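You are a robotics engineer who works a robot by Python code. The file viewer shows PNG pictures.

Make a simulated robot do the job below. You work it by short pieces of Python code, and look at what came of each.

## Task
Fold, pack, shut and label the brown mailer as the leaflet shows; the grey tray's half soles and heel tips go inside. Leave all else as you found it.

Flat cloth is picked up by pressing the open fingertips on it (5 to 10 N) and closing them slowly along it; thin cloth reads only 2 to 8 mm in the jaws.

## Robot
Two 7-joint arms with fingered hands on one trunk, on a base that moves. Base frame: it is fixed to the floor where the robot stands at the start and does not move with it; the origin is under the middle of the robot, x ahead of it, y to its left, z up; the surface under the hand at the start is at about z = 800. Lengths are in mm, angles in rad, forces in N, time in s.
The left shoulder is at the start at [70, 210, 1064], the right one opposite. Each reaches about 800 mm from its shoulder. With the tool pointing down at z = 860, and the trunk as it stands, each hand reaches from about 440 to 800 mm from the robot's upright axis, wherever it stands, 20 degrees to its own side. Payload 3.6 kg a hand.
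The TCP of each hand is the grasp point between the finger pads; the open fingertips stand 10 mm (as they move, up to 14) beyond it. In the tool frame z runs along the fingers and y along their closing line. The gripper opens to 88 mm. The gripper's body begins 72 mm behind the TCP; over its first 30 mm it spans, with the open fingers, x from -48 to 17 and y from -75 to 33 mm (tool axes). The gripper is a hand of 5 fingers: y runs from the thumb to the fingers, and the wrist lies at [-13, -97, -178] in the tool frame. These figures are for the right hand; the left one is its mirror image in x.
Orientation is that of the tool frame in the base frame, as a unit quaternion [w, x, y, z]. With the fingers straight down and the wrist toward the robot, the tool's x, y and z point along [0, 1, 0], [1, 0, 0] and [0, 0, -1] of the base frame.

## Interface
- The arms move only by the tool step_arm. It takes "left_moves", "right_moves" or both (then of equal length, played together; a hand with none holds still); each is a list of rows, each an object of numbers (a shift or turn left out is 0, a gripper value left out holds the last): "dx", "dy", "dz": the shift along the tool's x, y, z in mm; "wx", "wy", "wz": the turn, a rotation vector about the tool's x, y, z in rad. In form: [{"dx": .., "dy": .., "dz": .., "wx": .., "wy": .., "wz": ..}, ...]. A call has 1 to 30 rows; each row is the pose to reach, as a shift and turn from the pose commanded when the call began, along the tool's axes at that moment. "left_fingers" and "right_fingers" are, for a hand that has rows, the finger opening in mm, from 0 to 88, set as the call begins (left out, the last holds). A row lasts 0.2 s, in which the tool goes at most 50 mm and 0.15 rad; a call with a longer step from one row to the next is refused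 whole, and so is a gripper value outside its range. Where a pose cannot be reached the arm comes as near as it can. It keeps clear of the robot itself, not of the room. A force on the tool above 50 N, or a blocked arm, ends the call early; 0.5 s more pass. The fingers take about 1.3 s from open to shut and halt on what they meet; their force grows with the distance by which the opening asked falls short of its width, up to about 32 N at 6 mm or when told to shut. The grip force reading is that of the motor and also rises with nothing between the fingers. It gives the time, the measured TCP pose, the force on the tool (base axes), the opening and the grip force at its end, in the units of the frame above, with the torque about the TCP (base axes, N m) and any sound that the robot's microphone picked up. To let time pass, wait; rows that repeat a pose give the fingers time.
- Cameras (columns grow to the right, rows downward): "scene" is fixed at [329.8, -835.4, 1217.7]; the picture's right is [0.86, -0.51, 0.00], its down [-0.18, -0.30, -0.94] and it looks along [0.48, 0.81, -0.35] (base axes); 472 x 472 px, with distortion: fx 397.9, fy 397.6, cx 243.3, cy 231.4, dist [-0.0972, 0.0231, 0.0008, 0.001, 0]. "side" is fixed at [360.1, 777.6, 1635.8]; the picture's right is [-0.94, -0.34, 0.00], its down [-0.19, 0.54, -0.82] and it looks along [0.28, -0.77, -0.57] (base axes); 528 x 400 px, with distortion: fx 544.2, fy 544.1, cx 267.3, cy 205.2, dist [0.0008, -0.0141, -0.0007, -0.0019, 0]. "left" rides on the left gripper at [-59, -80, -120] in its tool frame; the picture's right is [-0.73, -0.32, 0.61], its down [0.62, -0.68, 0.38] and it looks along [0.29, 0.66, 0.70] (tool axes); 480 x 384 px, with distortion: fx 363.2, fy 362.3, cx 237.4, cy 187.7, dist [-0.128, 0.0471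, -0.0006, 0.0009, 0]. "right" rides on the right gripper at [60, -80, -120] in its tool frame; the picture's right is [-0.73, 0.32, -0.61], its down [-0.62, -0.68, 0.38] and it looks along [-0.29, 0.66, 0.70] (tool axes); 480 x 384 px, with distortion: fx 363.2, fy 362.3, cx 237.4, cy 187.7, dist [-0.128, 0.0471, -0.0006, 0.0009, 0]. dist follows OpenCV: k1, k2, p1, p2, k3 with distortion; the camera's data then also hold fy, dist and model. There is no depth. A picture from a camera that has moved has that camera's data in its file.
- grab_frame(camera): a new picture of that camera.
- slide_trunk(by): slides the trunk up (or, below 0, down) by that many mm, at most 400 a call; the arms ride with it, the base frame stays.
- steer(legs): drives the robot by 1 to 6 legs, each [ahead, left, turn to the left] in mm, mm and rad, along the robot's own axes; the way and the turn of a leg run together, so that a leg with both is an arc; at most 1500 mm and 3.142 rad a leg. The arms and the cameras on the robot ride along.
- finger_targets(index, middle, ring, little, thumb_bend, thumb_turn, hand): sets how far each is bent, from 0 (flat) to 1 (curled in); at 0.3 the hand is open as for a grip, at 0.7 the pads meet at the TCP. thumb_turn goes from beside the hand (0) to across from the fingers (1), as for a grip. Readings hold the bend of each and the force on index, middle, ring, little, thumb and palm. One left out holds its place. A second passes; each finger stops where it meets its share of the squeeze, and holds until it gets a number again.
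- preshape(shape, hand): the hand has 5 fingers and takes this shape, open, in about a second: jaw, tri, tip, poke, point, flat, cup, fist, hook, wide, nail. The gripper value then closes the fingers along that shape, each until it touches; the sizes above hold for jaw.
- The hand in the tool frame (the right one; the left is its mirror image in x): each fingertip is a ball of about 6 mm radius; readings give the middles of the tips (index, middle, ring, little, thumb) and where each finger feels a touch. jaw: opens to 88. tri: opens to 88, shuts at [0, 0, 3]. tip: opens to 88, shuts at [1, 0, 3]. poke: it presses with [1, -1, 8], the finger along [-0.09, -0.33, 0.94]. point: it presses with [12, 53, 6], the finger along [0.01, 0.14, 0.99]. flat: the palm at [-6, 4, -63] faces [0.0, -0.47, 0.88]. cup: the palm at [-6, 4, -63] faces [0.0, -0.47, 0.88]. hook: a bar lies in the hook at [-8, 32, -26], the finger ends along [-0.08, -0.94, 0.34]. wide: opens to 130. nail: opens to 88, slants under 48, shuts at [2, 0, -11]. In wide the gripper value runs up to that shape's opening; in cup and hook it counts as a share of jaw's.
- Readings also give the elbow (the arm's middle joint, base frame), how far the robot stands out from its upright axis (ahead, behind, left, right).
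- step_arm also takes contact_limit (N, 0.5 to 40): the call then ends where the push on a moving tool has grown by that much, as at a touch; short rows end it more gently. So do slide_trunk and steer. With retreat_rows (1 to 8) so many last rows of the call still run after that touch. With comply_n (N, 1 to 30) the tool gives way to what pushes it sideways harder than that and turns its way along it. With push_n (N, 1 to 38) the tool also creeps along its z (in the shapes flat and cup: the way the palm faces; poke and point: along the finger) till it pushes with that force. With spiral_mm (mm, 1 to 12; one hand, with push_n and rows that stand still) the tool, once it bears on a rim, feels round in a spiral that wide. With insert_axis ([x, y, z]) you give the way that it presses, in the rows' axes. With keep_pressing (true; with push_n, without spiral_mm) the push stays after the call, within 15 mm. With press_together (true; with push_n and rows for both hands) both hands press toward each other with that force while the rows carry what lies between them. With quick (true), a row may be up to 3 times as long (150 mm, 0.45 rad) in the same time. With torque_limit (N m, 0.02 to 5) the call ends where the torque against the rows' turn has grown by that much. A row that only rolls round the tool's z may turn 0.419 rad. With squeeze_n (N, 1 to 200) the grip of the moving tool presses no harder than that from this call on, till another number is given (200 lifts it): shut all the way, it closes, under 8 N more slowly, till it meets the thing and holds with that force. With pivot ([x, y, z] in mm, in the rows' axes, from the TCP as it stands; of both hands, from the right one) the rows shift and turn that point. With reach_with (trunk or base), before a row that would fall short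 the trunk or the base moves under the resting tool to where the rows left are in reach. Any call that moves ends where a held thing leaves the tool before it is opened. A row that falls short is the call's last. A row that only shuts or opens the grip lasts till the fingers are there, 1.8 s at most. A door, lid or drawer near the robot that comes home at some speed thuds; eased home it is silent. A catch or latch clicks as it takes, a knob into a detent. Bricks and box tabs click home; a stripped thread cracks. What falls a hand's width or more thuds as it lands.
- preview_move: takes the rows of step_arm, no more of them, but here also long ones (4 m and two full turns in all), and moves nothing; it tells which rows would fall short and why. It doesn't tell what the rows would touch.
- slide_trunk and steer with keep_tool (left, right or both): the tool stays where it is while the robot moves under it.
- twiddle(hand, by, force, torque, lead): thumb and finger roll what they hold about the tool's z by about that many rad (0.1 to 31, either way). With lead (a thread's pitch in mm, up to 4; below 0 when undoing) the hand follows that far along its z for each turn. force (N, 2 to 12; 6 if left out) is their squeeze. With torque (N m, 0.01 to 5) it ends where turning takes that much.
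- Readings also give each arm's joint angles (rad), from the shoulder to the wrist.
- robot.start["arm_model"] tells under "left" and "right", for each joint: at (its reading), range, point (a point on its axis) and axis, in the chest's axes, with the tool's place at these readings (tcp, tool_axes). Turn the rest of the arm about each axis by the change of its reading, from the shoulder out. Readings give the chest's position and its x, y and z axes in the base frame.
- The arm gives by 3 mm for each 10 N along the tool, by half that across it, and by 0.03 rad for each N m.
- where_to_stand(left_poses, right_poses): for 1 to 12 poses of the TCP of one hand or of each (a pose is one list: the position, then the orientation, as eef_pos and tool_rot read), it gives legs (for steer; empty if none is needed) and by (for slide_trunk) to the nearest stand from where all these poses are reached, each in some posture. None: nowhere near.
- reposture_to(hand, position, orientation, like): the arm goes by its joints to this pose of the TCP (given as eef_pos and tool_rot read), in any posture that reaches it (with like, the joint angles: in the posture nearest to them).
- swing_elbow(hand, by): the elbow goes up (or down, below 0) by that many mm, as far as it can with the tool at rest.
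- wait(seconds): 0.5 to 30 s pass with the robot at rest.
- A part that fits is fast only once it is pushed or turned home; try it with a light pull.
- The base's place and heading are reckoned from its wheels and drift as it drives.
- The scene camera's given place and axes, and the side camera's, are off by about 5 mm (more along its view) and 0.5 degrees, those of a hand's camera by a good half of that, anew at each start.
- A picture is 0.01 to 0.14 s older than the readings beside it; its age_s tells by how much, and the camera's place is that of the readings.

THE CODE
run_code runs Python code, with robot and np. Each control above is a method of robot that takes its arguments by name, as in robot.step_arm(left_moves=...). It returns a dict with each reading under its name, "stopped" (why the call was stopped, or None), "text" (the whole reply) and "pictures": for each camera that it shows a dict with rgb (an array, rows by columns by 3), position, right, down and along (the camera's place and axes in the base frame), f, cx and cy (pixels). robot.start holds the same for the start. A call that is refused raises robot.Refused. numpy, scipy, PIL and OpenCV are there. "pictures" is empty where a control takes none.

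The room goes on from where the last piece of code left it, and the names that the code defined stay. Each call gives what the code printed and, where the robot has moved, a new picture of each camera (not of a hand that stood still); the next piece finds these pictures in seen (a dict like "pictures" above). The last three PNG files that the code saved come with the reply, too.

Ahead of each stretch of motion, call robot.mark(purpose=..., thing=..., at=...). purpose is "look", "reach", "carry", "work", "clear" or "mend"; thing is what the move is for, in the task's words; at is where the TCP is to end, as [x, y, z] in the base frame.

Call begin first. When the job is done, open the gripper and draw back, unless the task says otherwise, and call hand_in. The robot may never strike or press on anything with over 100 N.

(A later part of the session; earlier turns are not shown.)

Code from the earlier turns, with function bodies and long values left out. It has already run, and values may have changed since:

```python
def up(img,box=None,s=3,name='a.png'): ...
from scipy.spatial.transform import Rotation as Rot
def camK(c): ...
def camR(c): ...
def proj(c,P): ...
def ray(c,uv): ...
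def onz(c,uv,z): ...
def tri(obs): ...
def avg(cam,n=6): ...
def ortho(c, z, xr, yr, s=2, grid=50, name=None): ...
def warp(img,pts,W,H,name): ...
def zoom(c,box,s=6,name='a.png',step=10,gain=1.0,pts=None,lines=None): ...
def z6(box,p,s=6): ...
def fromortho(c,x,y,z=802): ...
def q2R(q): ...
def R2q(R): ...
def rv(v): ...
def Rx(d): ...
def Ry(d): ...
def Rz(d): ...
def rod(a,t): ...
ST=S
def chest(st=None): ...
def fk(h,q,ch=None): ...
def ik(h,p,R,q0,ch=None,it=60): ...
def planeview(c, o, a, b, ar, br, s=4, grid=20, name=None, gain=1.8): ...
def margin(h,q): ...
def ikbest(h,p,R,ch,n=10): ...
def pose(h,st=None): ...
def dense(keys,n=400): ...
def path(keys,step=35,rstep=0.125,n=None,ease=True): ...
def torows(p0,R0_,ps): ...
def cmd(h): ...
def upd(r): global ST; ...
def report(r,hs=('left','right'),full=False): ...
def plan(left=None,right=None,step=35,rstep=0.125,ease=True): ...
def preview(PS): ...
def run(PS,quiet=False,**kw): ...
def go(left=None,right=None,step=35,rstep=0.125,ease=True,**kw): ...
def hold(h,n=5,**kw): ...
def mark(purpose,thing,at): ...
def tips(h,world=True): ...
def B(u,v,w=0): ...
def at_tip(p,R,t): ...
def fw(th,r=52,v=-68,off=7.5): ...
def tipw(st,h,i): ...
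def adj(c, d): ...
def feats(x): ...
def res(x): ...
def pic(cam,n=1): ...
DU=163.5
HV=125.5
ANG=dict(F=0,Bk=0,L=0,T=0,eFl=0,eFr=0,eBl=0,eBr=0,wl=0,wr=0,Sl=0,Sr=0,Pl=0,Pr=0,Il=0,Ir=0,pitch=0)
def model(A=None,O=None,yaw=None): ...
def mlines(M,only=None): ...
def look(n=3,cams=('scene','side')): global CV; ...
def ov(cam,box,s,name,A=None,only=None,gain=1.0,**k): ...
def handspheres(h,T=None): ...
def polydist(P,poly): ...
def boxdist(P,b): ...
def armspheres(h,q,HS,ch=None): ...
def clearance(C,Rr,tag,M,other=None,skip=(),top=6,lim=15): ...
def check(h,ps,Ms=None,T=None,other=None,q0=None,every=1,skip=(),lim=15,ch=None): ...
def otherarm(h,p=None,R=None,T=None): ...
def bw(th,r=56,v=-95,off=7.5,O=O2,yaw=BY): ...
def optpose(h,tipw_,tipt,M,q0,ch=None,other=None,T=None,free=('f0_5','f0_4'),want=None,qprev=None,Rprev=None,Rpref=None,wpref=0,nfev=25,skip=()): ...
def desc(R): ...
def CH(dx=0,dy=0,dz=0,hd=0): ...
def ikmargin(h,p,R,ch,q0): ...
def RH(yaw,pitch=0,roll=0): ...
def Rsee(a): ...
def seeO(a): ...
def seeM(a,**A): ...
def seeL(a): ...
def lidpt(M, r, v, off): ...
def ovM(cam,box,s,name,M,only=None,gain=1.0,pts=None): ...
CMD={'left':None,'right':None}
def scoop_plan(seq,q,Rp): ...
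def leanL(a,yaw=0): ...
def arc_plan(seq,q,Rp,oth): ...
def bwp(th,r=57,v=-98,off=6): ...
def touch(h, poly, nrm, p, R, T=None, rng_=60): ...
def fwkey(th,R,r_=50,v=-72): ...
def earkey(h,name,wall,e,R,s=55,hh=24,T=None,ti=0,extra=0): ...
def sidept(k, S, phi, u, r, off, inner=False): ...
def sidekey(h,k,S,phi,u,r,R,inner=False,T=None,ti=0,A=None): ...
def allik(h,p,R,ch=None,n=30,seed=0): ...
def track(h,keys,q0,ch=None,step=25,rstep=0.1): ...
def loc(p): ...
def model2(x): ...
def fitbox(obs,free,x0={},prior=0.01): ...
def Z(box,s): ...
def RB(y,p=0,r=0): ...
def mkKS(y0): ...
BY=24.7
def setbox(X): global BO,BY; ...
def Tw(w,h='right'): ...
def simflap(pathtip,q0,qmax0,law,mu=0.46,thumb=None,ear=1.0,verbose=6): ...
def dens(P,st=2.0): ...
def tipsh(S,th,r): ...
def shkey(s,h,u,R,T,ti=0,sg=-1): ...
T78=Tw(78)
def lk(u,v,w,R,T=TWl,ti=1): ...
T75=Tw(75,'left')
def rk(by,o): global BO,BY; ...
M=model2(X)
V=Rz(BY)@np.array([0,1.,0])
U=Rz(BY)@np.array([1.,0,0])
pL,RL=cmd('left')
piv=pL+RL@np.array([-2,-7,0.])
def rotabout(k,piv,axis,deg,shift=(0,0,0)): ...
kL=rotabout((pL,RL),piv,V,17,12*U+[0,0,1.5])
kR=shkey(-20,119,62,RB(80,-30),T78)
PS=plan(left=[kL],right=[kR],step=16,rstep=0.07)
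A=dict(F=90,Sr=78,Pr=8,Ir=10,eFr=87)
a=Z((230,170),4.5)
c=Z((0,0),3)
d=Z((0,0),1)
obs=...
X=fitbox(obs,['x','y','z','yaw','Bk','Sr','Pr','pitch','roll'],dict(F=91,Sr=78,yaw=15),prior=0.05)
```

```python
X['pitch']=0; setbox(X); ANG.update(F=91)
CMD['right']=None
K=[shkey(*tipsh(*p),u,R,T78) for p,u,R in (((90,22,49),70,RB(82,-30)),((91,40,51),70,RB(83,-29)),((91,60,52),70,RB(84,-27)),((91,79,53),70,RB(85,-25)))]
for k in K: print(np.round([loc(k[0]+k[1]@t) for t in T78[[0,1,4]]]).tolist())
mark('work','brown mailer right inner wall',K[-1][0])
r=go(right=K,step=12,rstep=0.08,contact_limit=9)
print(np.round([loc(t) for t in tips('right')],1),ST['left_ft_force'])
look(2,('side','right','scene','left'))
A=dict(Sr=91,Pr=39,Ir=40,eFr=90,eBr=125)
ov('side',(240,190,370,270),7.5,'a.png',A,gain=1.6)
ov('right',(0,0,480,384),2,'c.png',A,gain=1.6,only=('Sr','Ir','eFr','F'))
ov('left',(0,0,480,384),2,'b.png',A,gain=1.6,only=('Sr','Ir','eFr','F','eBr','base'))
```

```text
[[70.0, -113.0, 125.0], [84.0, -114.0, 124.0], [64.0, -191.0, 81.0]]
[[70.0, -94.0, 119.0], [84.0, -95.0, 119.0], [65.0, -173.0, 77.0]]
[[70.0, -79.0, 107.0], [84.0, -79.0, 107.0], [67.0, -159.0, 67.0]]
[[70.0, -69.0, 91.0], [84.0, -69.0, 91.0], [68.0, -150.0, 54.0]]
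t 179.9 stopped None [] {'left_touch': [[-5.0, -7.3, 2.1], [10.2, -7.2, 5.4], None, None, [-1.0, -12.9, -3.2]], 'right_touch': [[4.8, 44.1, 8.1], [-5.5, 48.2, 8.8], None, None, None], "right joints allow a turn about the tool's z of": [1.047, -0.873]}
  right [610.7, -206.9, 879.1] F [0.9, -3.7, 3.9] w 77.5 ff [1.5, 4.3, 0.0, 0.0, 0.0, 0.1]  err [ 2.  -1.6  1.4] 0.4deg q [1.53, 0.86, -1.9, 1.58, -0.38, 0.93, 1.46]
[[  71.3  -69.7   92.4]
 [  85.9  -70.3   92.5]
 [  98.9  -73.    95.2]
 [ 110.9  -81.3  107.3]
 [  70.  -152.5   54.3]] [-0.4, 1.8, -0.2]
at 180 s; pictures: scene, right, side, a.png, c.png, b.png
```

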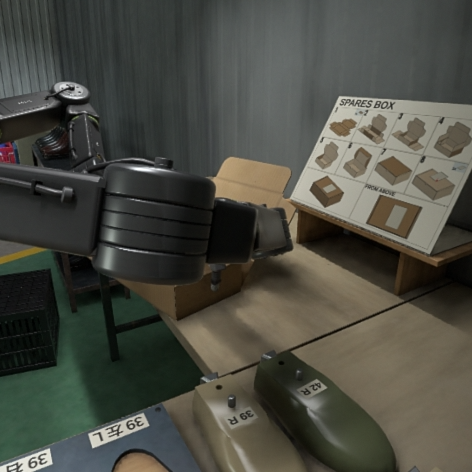

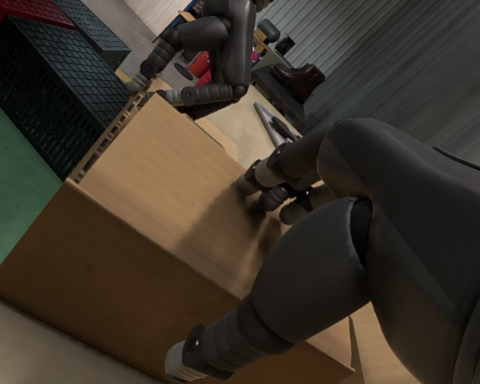

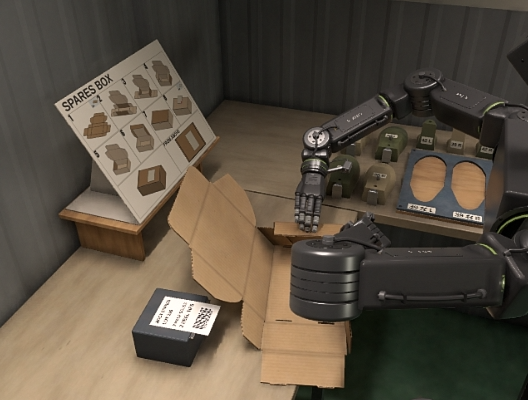

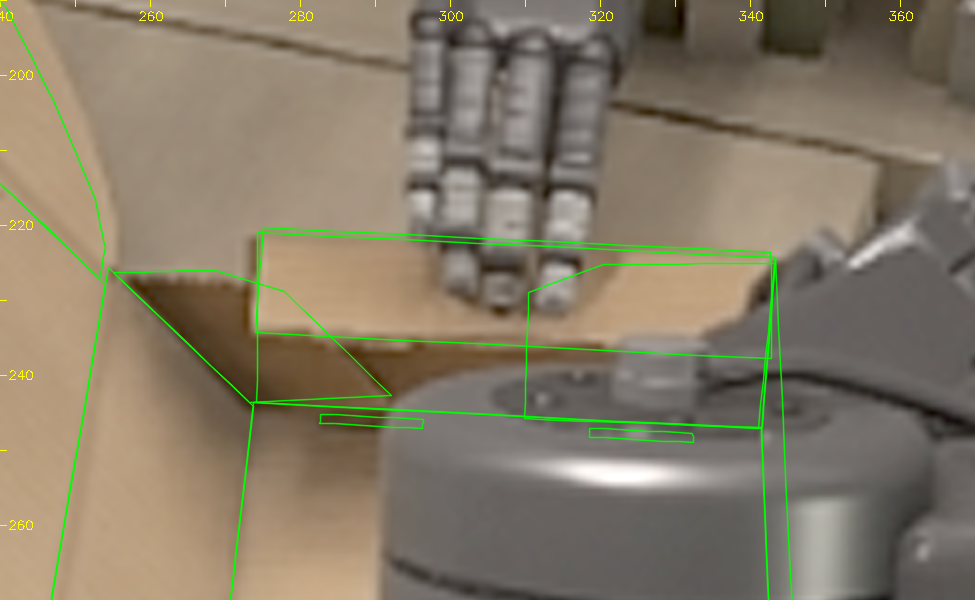

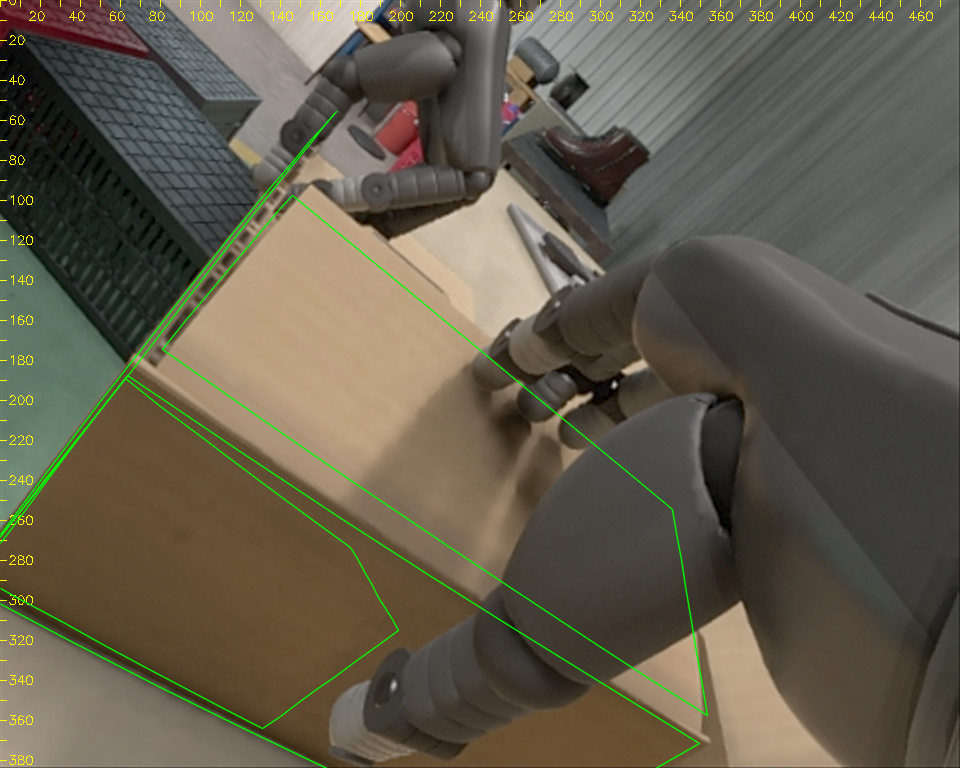

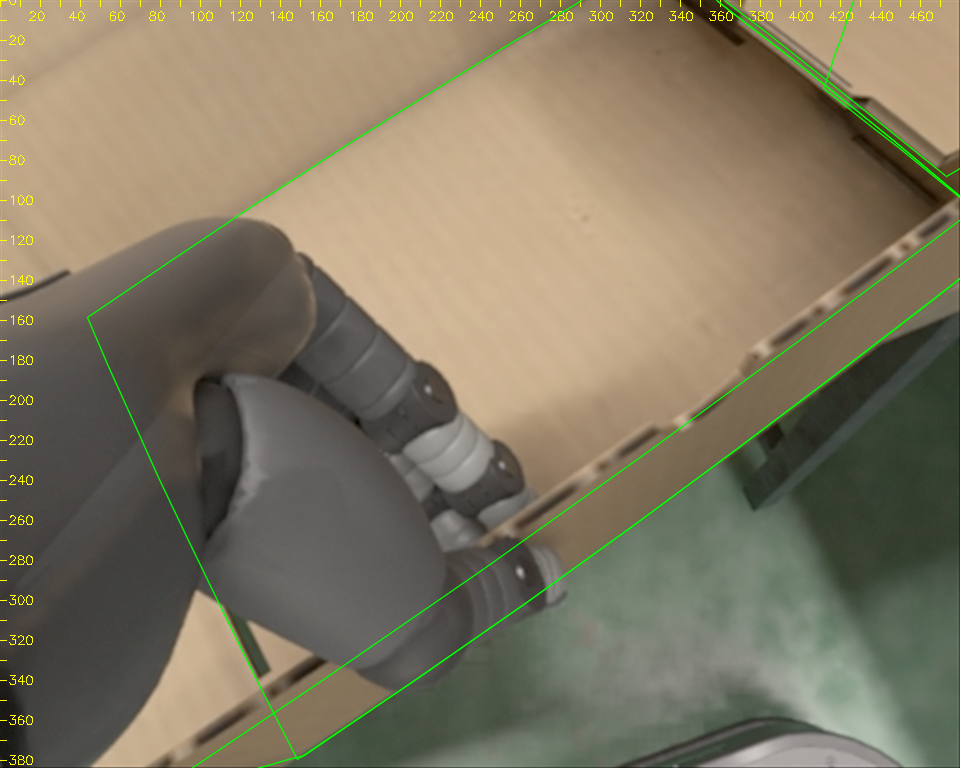

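```python
a=Z((0,0),1)
X=fitbox([('side','L',2,a(210,182)),('side','wr',5,a(226,173)),('side','eBl',1,a(260,349))],['Bk'],dict(Bk=53))
ovM('side',(150,150,400,400),4,'a.png',model(dict(Bk=53,L=1,Sr=92,Pr=38,Ir=38,eFr=90,eBr=122)))
ANG.update(Bk=53,L=1,Sr=92,Pr=38,Ir=38,eFr=90,eBr=122)
def edgekey(ang,R,du=7.5,dh=-17,v=45,T=T75):
    t=np.radians(ang); return at_tip(B(DU+293*np.cos(t)+du,v,293*np.sin(t)+dh),R,T[0])
pL,RL=pose('left')
LA=[(pL+[2,3,55],RH(2,15,-20)),at_tip(B(190,45,235),RB(-15,-10,-8),T75[0]),edgekey(53,RB(-12,-18,0),2,32),edgekey(53,RB(-12,-18,0),20,6),edgekey(53,RB(-12,-18,0),15,-16)]
LB=[edgekey(a_,RB(-14,p_,0)) for a_,p_ in ((60,-20),(70,-24),(82,-28),(93,-30))]
CMD['left']=None
P=plan(left=LA,step=38); q=check('left',P['left'],model(),T75,otherarm('right'),lim=20,skip=('table',))
for k,a_ in zip(LB,(60,70,82,93)): q=check('left',[k],model(dict(Bk=a_-(a_-53)*0.2,L=(a_-53)*0.26)),T75,otherarm('right'),lim=20,q0=q)
preview(plan(left=LA+LB,step=38))
```

```text
{'Bk': 51.0}
[[-0.5, -0.8], [0.0, 0.0], [0.6, -0.8]]
0 [511. -71. 867.] ik 0/0 m0.16 j4 []
1 [513. -68. 903.] ik 0/0 m0.13 j4 []
2 [522. -63. 936.] ik 0/0 m0.11 j4 []
3 [541. -55. 965.] ik 0/0 m0.13 j4 []
4 [566. -45. 989.] ik 0/0 m0.17 j4 []
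5 [ 593.  -35. 1009.] ik 0/0 m0.23 j4 []
6 [ 623.  -25. 1025.] ik 0/0 m0.29 j4 []
7 [ 655.  -15. 1037.] ik 0/0 m0.38 j4 []
8 [ 688.   -6. 1045.] ik 0/0 m0.41 j6 []
9 [ 722.    2. 1051.] ik 0/0 m0.41 j3 []
10 [ 756.   10. 1056.] ik 0/0 m0.40 j3 []
11 [ 790.   19. 1057.] ik 0/0 m0.39 j3 []
12 [ 805.   22. 1027.] ik 0/0 m0.37 j3 [(15.0, 'T', 'f0_4')]
13 [ 800.   21. 1010.] ik 0/0 m0.36 j3 [(4.1, 'T', 'f0_3'), (16.7, 'L', 'f4_5')]
0 [ 765.   13. 1027.] ik 0/0 m0.36 j3 [(-2.5, 'T', 'f0_4')]
0 [ 721.    1. 1046.] ik 0/0 m0.34 j6 [(-3.6, 'T', 'f0_4')]
0 [ 665.  -15. 1058.] ik 0/0 m0.16 j6 [(-5.2, 'T', 'f0_4')]
0 [ 611.  -29. 1059.] ik 0/0 m0.03 j6 [(-6.3, 'T', 'f0_4')]
19 rows; every row is in reach
left fingertips at the last pose, as now bent (base frame): [[611.0, -34.0, 1053.0], [611.0, -20.0, 1053.0], [613.0, -6.0, 1056.0], [610.0, 7.0, 1065.0], [603.0, -30.0, 1049.0]]
at 180 s; pictures: scene, side, a.png
```

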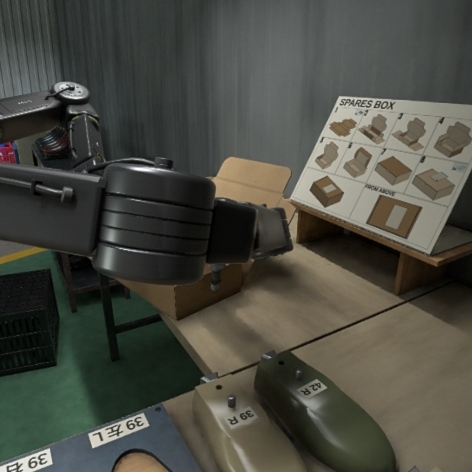

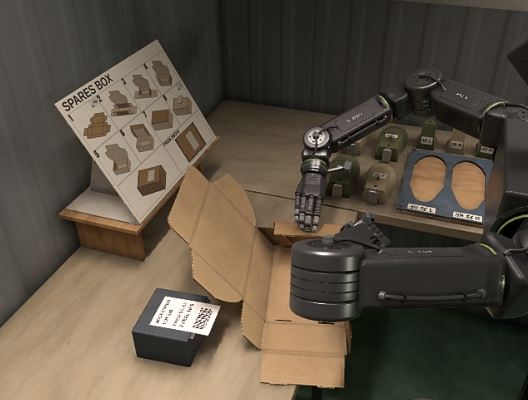

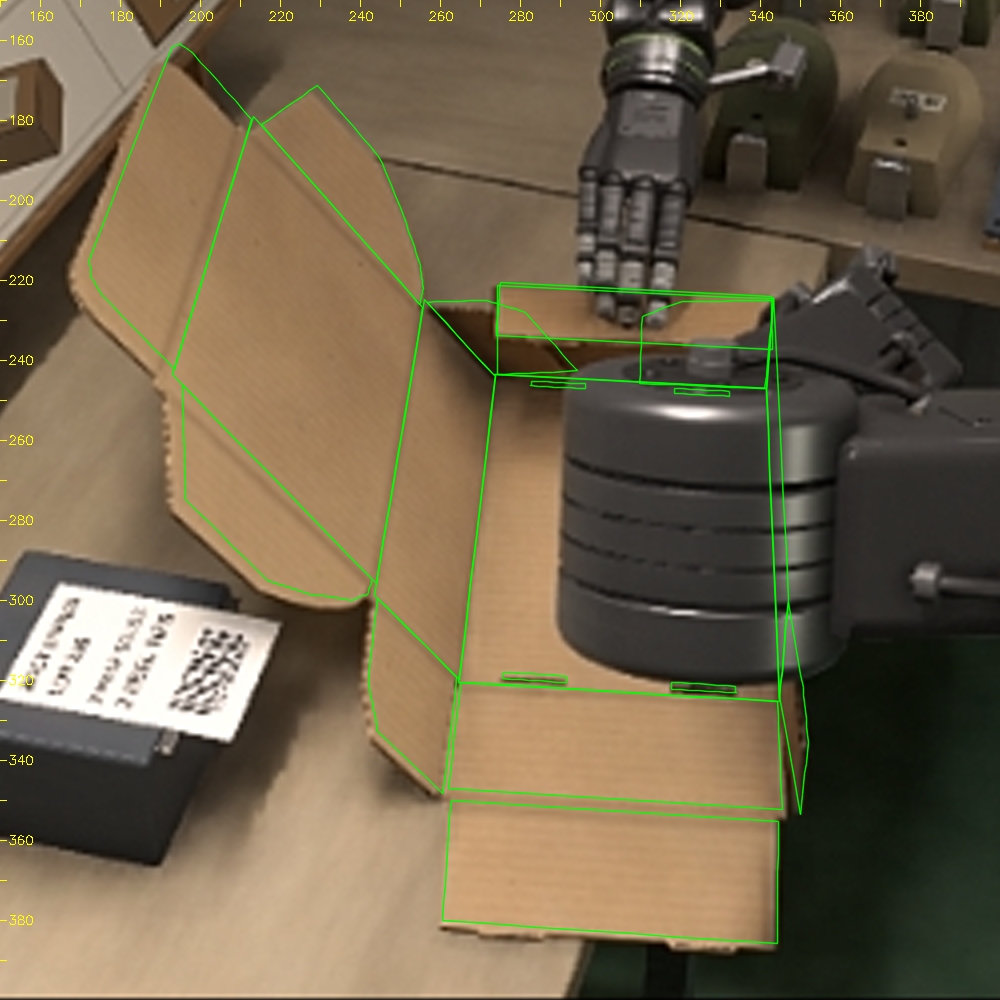

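```python
LA=[(pL+[2,3,55],RH(2,15,-20)),at_tip(B(190,45,232),RB(-15,-10,-8),T75[0]),edgekey(52,RB(-12,-18,0),2,30),edgekey(52,RB(-12,-18,0),19,6),edgekey(52,RB(-12,-18,0),14,-16)]
P=plan(left=LA,step=40); P['left']=[cmd('left')]*2+P['left']
mark('reach','brown mailer lid',LA[-1][0])
r=run(P,left_fingers=75); report(r,['right'])
look(2,('side','right','scene','left'))
ov('side',(150,130,400,380),4,'a.png',dict(Bk=52,F=82))
ov('right',(0,0,480,384),2,'c.png',dict(F=82),gain=1.6,only=('Sr','Ir','eFr','F'))
```

```text
t 185.0 stopped None [] {'left_touch': [[-8.1, 33.6, -23.4], None, None, None, None], 'right_touch': [None, [-6.2, 46.3, 10.1], None, None, None], "left joints allow a turn about the tool's z of": [0.524, -1.396]}
  left [805.4, 21.4, 1002.0] F [1.4, 0.7, 1.4] w 76.5 ff [0.9, 0.0, 0.0, 0.0, 0.0, 0.0]  err [ 2.3 -0.6 -4.8] 0.8deg q [2.02, 0.49, -2.14, 1.59, 0.95, -0.9, 1.52]
t 185.0 stopped None [] {'left_touch': [[-8.1, 33.6, -23.4], None, None, None, None], 'right_touch': [None, [-6.2, 46.3, 10.1], None, None, None], "left joints allow a turn about the tool's z of": [0.524, -1.396]}
  right [610.0, -205.4, 878.2] F [0.2, -0.6, 3.1] w 76.5 ff [0.0, 3.2, 0.0, 0.0, 0.0, 0.0]  err [ 1.3 -0.1  0.5] 0.3deg q [1.53, 0.86, -1.9, 1.58, -0.38, 0.92, 1.46]
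at 185 s; pictures: scene, left, side, a.png, c.png
```

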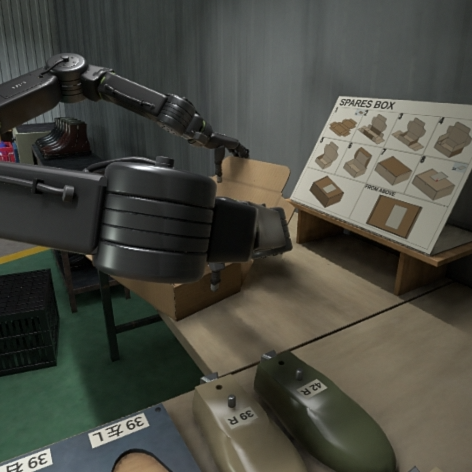

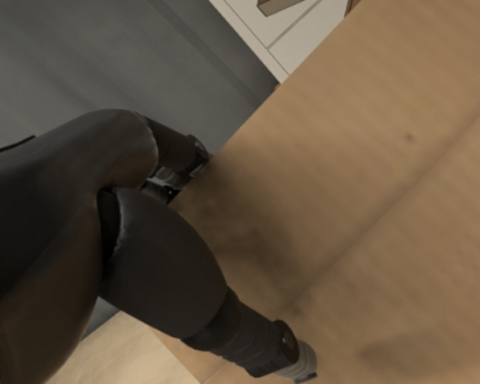

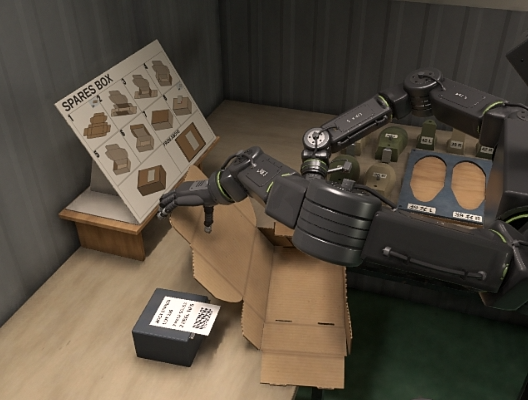

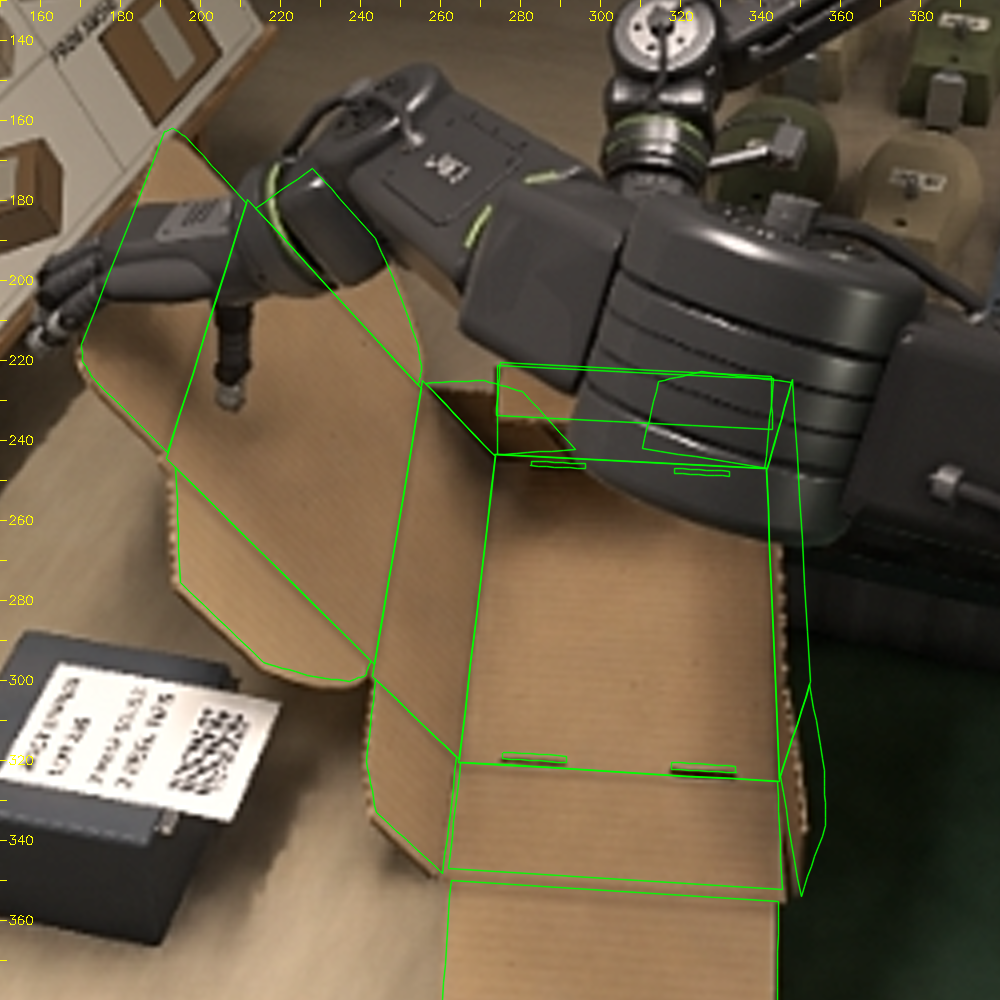

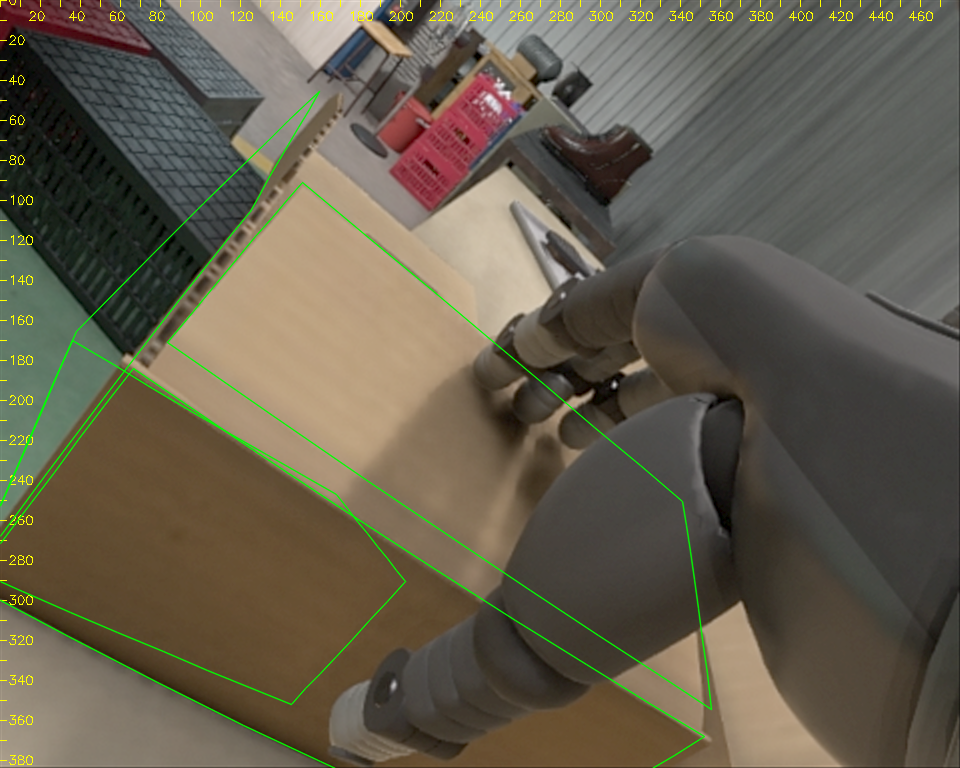

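```python
CMD['left']=None
LB=[edgekey(a_,RB(-14,p_,0),6,-14) for a_,p_ in ((59,-20),(70,-25),(82,-30),(93,-33))]
P=plan(left=LB,step=26); preview(P)
mark('work','brown mailer lid and back wall',LB[-1][0])
r=run(P); report(r,['right'])
look(2,('side','right','scene','left'))
A=dict(Bk=85,L=10,F=90,eBr=90)
ov('side',(150,100,400,350),4,'a.png',A)
ov('scene',(100,100,330,340),4,'b.png',A,gain=1.3)
ov('right',(0,0,480,384),2,'c.png',A,gain=1.6,only=('Sr','Ir','eFr','F','Bk','wr'))
```

```text
10 rows; every row is in reach
left fingertips at the last pose, as now bent (base frame): [[650.0, -33.0, 1081.0], [649.0, -19.0, 1081.0], [648.0, -5.0, 1084.0], [641.0, 8.0, 1096.0], [576.0, -29.0, 1034.0]]
t 187.6 stopped None [] {'left_touch': [[-7.1, 35.9, -20.0], None, None, None, None], 'right_touch': [None, [-5.1, 45.3, 9.0], None, None, None], "left joints allow a turn about the tool's z of": [1.222, -1.047]}
  left [612.8, -27.6, 1059.5] F [0.3, -0.2, 1.2] w 76.4 ff [1.5, 0.0, 0.0, 0.0, 0.1, 0.1]  err [ 2.   2.  -0.7] 0.3deg q [2.38, 0.48, -2.18, 2.44, 0.72, -1.42, 2.17]
t 187.6 stopped None [] {'left_touch': [[-7.1, 35.9, -20.0], None, None, None, None], 'right_touch': [None, [-5.1, 45.3, 9.0], None, None, None], "left joints allow a turn about the tool's z of": [1.222, -1.047]}
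  right [610.2, -205.9, 877.9] F [-0.5, 0.1, 2.5] w 75.9 ff [0.2, 1.3, 0.1, 0.1, 0.0, 0.1]  err [ 1.5 -0.6  0.2] 0.2deg q [1.54, 0.86, -1.9, 1.58, -0.38, 0.92, 1.47]
at 188 s; pictures: scene, left, side, a.png, b.png, c.png
```

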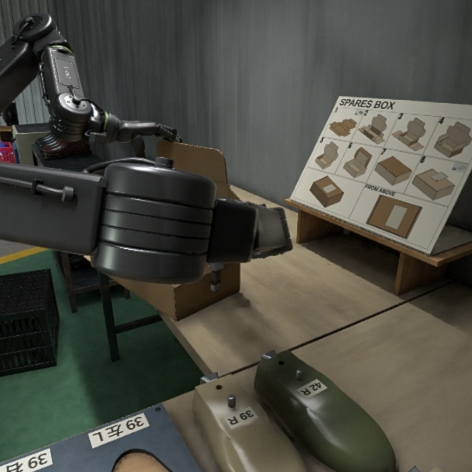

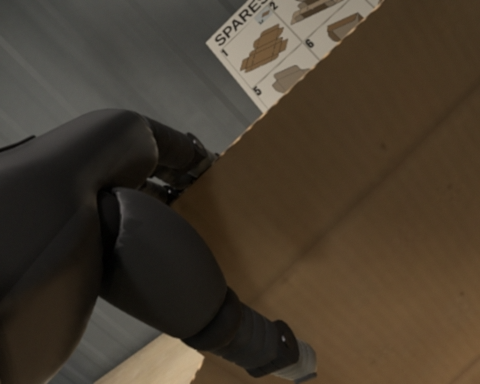

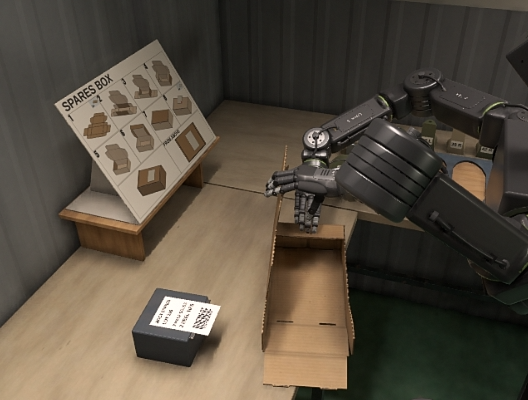

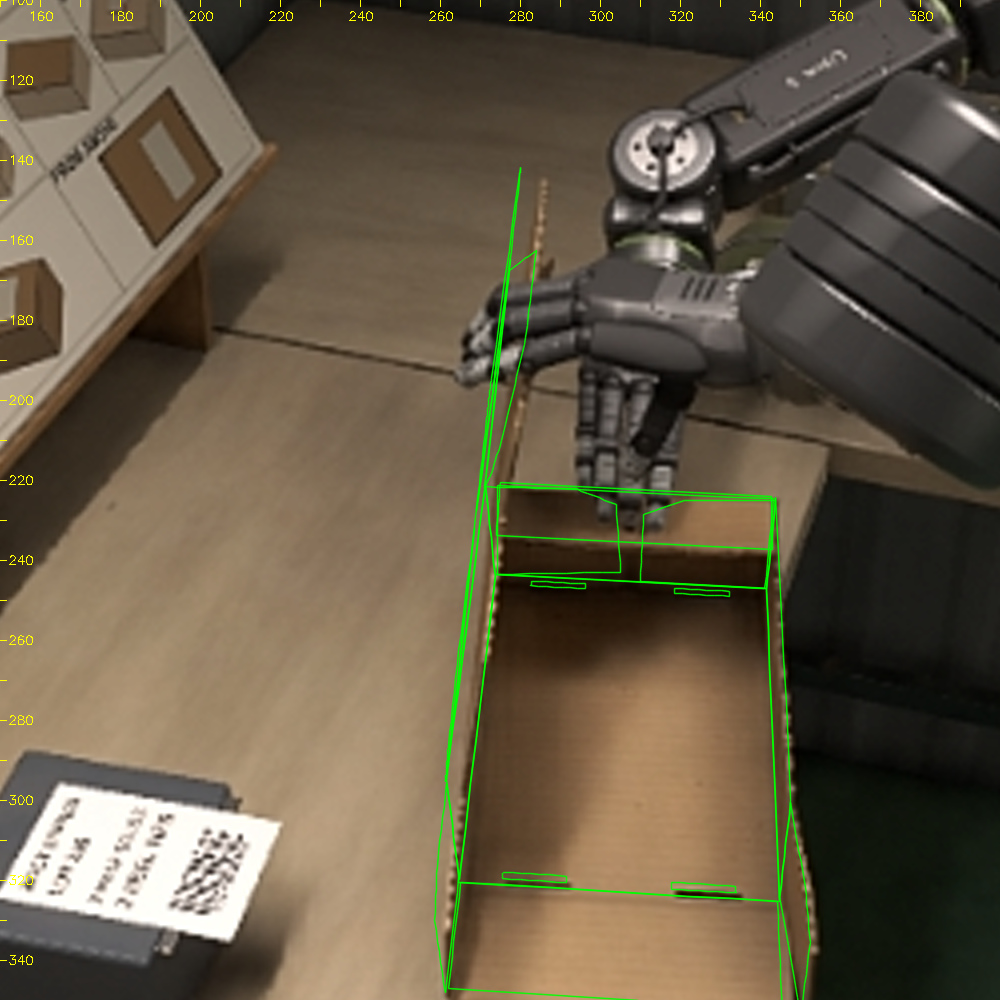

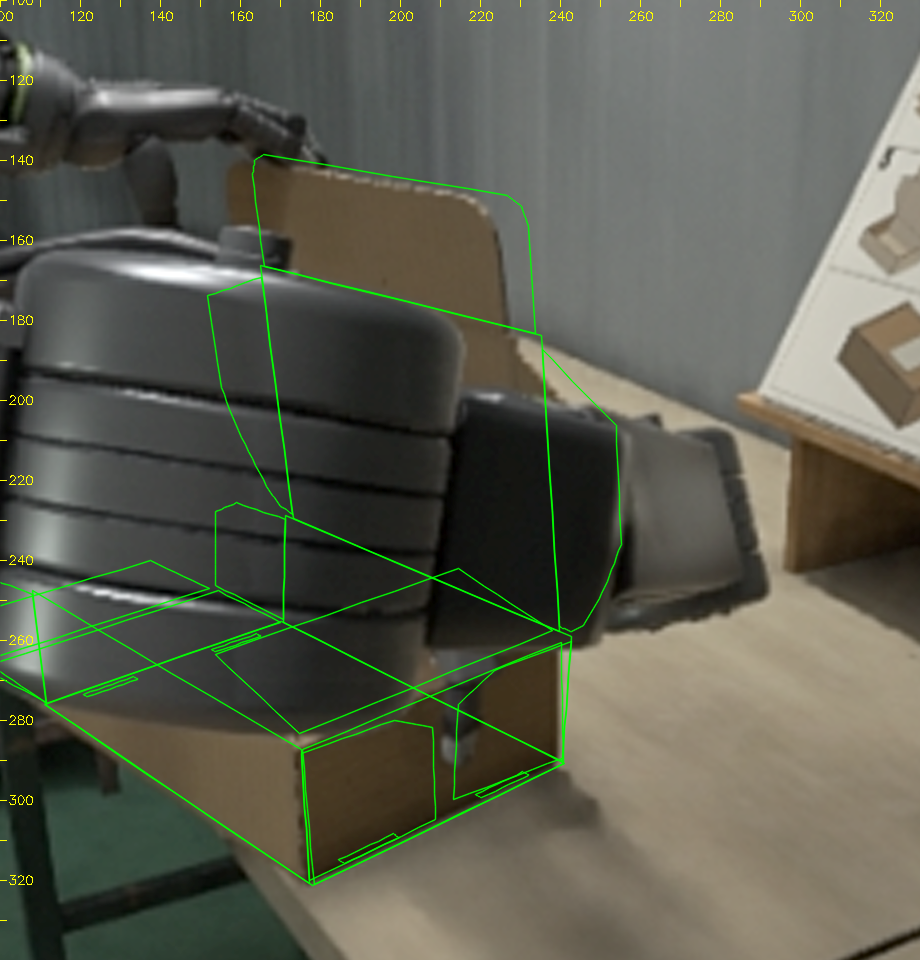

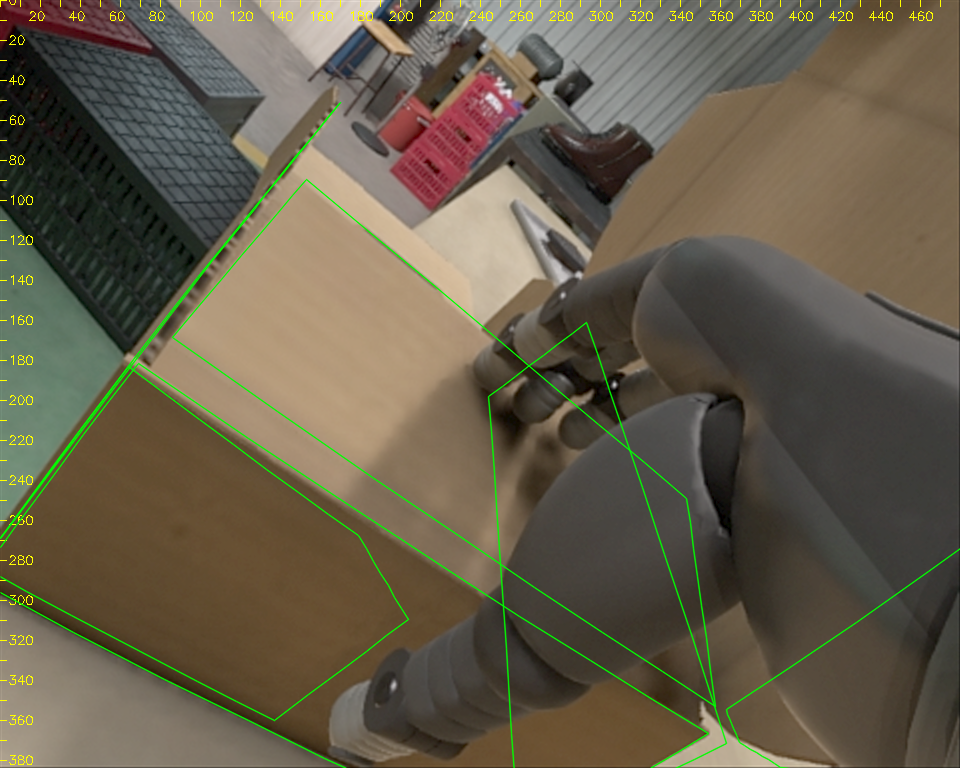

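```python
zoom(CV['side'],(265,210,355,270),10,'a.png',gain=2.4)
ANG.update(Bk=90,L=6,F=90,eBr=90)
T58=Tw(58)
K=[shkey(s,h,70,R,T58) for s,h,R in ((55,82,RB(86,-27)),(55,62,RB(88,-19)),(51,45,RB(89,-11)))]
for k in K: print(np.round([loc(k[0]+k[1]@t) for t in T58[[0,1,2,4]]]).tolist())
P=plan(right=K,step=12,rstep=0.08); preview(P)
mark('work','brown mailer right inner wall',K[-1][0])
r=run(P,right_fingers=58); print(np.round([loc(t) for t in tips('right')],1))
look(2,('side','right','scene'))
A=dict(Sr=87,Pr=66,Ir=66)
ov('side',(265,200,355,270),10,'b.png',A,gain=2.2,only=('Sr','Ir','base'))
ov('right',(0,0,480,384),2,'c.png',A,gain=1.6,only=('Sr','Ir','F','Bk'))
```

```text
[[70.0, -71.0, 82.0], [84.0, -71.0, 82.0], [98.0, -74.0, 85.0], [71.0, -133.0, 50.0]]
[[70.0, -71.0, 62.0], [84.0, -71.0, 62.0], [98.0, -72.0, 65.0], [73.0, -137.0, 39.0]]
[[70.0, -75.0, 45.0], [84.0, -75.0, 45.0], [98.0, -75.0, 48.0], [74.0, -144.0, 32.0]]
6 rows; every row is in reach
right fingertips at the last pose, as now bent (base frame): [[598.0, -163.0, 849.0], [611.0, -160.0, 849.0], [625.0, -157.0, 852.0], [637.0, -157.0, 866.0], [624.0, -249.0, 833.0]]
t 189.3 stopped None [] {'left_touch': [[-7.9, 34.7, -20.9], None, None, None, None], 'right_touch': [[5.3, 31.6, 5.9], [-10.0, 31.9, 6.5], None, None, None], "right joints allow a turn about the tool's z of": [0.873, -1.047]}
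  right [612.7, -203.9, 844.7] F [0.0, 0.2, 2.5] w 60.2 ff [0.9, 1.9, 0.0, 0.0, 0.0, 0.0]  err [ 1.4 -0.2  0.7] 0.4deg q [1.63, 0.74, -2.03, 1.57, -0.57, 0.88, 1.58]
[[  71.5  -73.2   45.5]
 [  86.7  -76.    46. ]
 [  98.8  -75.    48.6]
 [ 111.9  -76.8   59.9]
 [  74.8 -145.2   32.2]]
at 189 s; pictures: scene, right, side, a.png, b.png, c.png
```

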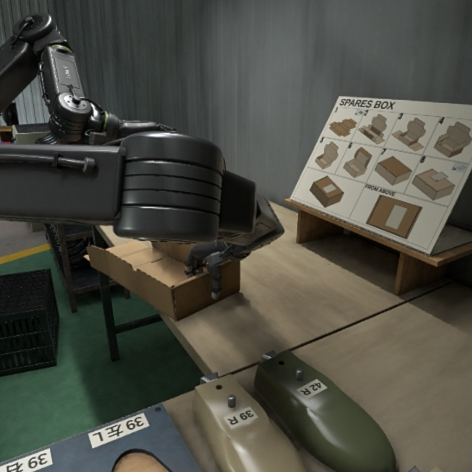

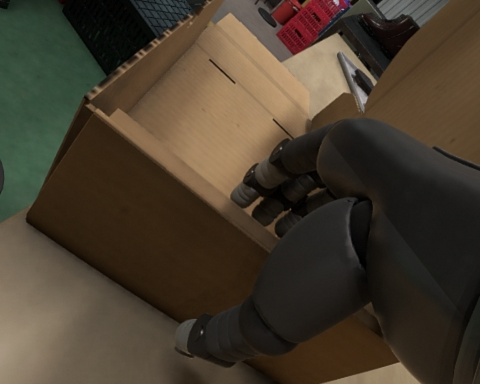

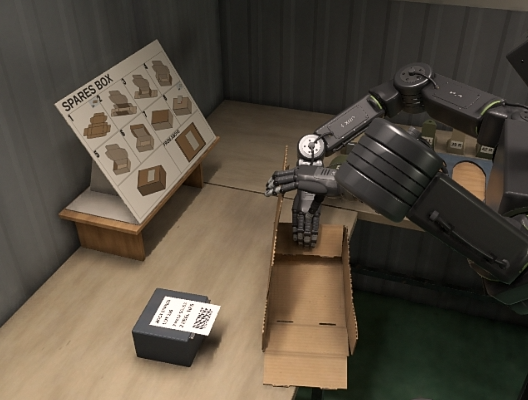

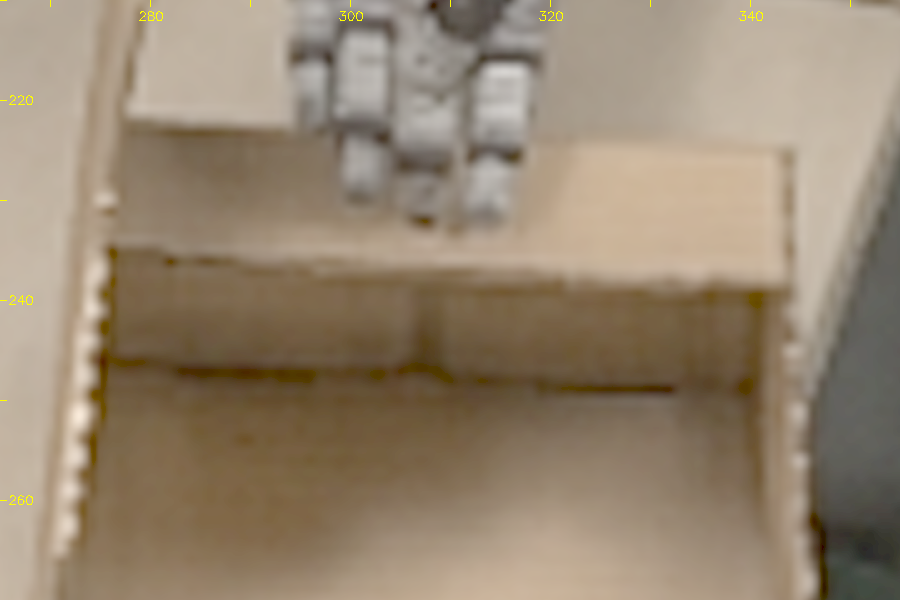

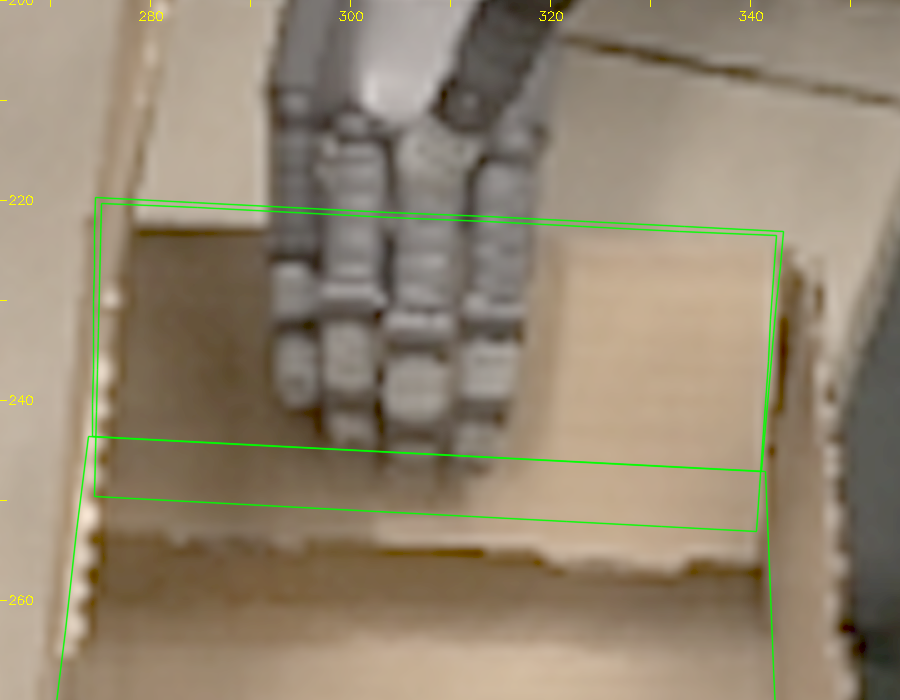

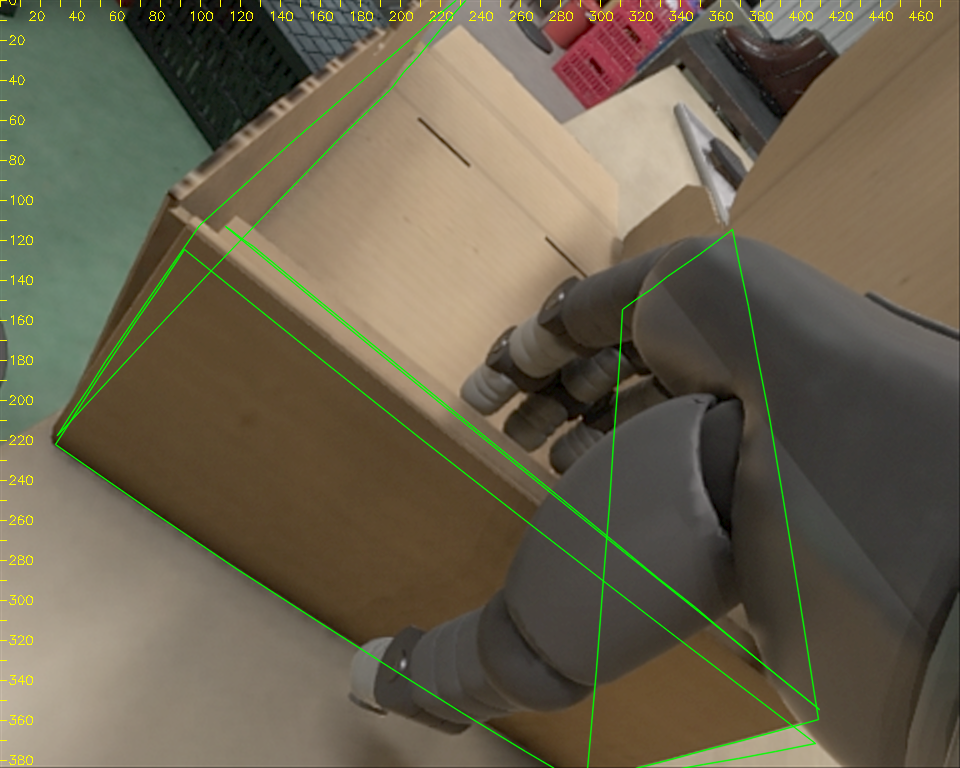

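```python
k=(B(75,-HV+3,31),RB(90,-1))
P=path([cmd('right'),k],12,0.08,4); P+=[P[-1]]*4
mark('work','brown mailer right inner wall tabs',k[0])
r=run({'right':P},right_fingers=0); print(r['text'][-600:]); print(np.round([loc(t) for t in tips('right')],1),ST['right_touch'])
look(2,('side','right','scene'))
zoom(CV['side'],(265,200,355,270),10,'b.png',gain=2.2)
zoom(CV['right'],(0,0,480,384),2,'c.png',gain=1.6)
```

```text
t 191.5 stopped None [] {'left_mean force': [0.31, 0.15, 0.34], 'right_mean force': [-0.29, 0.25, 0.36], 'right_touch': [[5.3, 24.5, 6.1], [-10.5, 26.3, 5.4], None, None, [1.4, -13.7, 1.7]], "right joints allow a turn about the tool's z of": [0.698, -1.222]}
  right [616.1, -217.7, 833.2] F [-0.4, -0.1, -0.2] w 40.0 ff [1.8, 0.6, 0.0, 0.0, 2.9, 0.0]  err [ 0.7 -1.5 -0.8] 0.2deg q [1.72, 0.69, -2.14, 1.59, -0.7, 0.85, 1.71]
5.1, 29.3, 2.9], [-9.9, 30.9, 2.3], [-22.5, 31.9, 0.8], [-35.1, 29.8, -9.9], [0.9, -18.8, 2.9]]
right_touch: [[5.3, 24.5, 6.1], [-10.5, 26.3, 5.4], -, -, [1.4, -13.7, 1.7]]
right_joint angles: [1.717, 0.688, -2.142, 1.593, -0.702, 0.846, 1.709]
right_elbow: [455.3, -485.7, 1139.7]
right joints allow a turn about the tool's z of: [0.698, -1.222]
trunk travel left (down, up): [-656.0, 284.0]
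robot x, y, heading: [138.8, -97.8, 0.001]
stands out: [572.0, 267.0, 401.0, 465.0]
chest position: [139.5, -98.7, 1119.3]
chest axes: [[1.0, -0.0009, -0.0029], [0.0009, 1.0, 0.0004], [0.0029, -0.0004, 1.0]]
[[  70.3  -94.8   27.8]
 [  85.3  -93.2   28.4]
 [  97.9  -92.2   30. ]
 [ 110.4  -94.5   40.6]
 [  74.4 -142.9   27. ]] [[5.3, 24.5, 6.1], [-10.5, 26.3, 5.4], None, None, [1.4, -13.7, 1.7]]
at 192 s; pictures: scene, right, side, b.png, c.png
```

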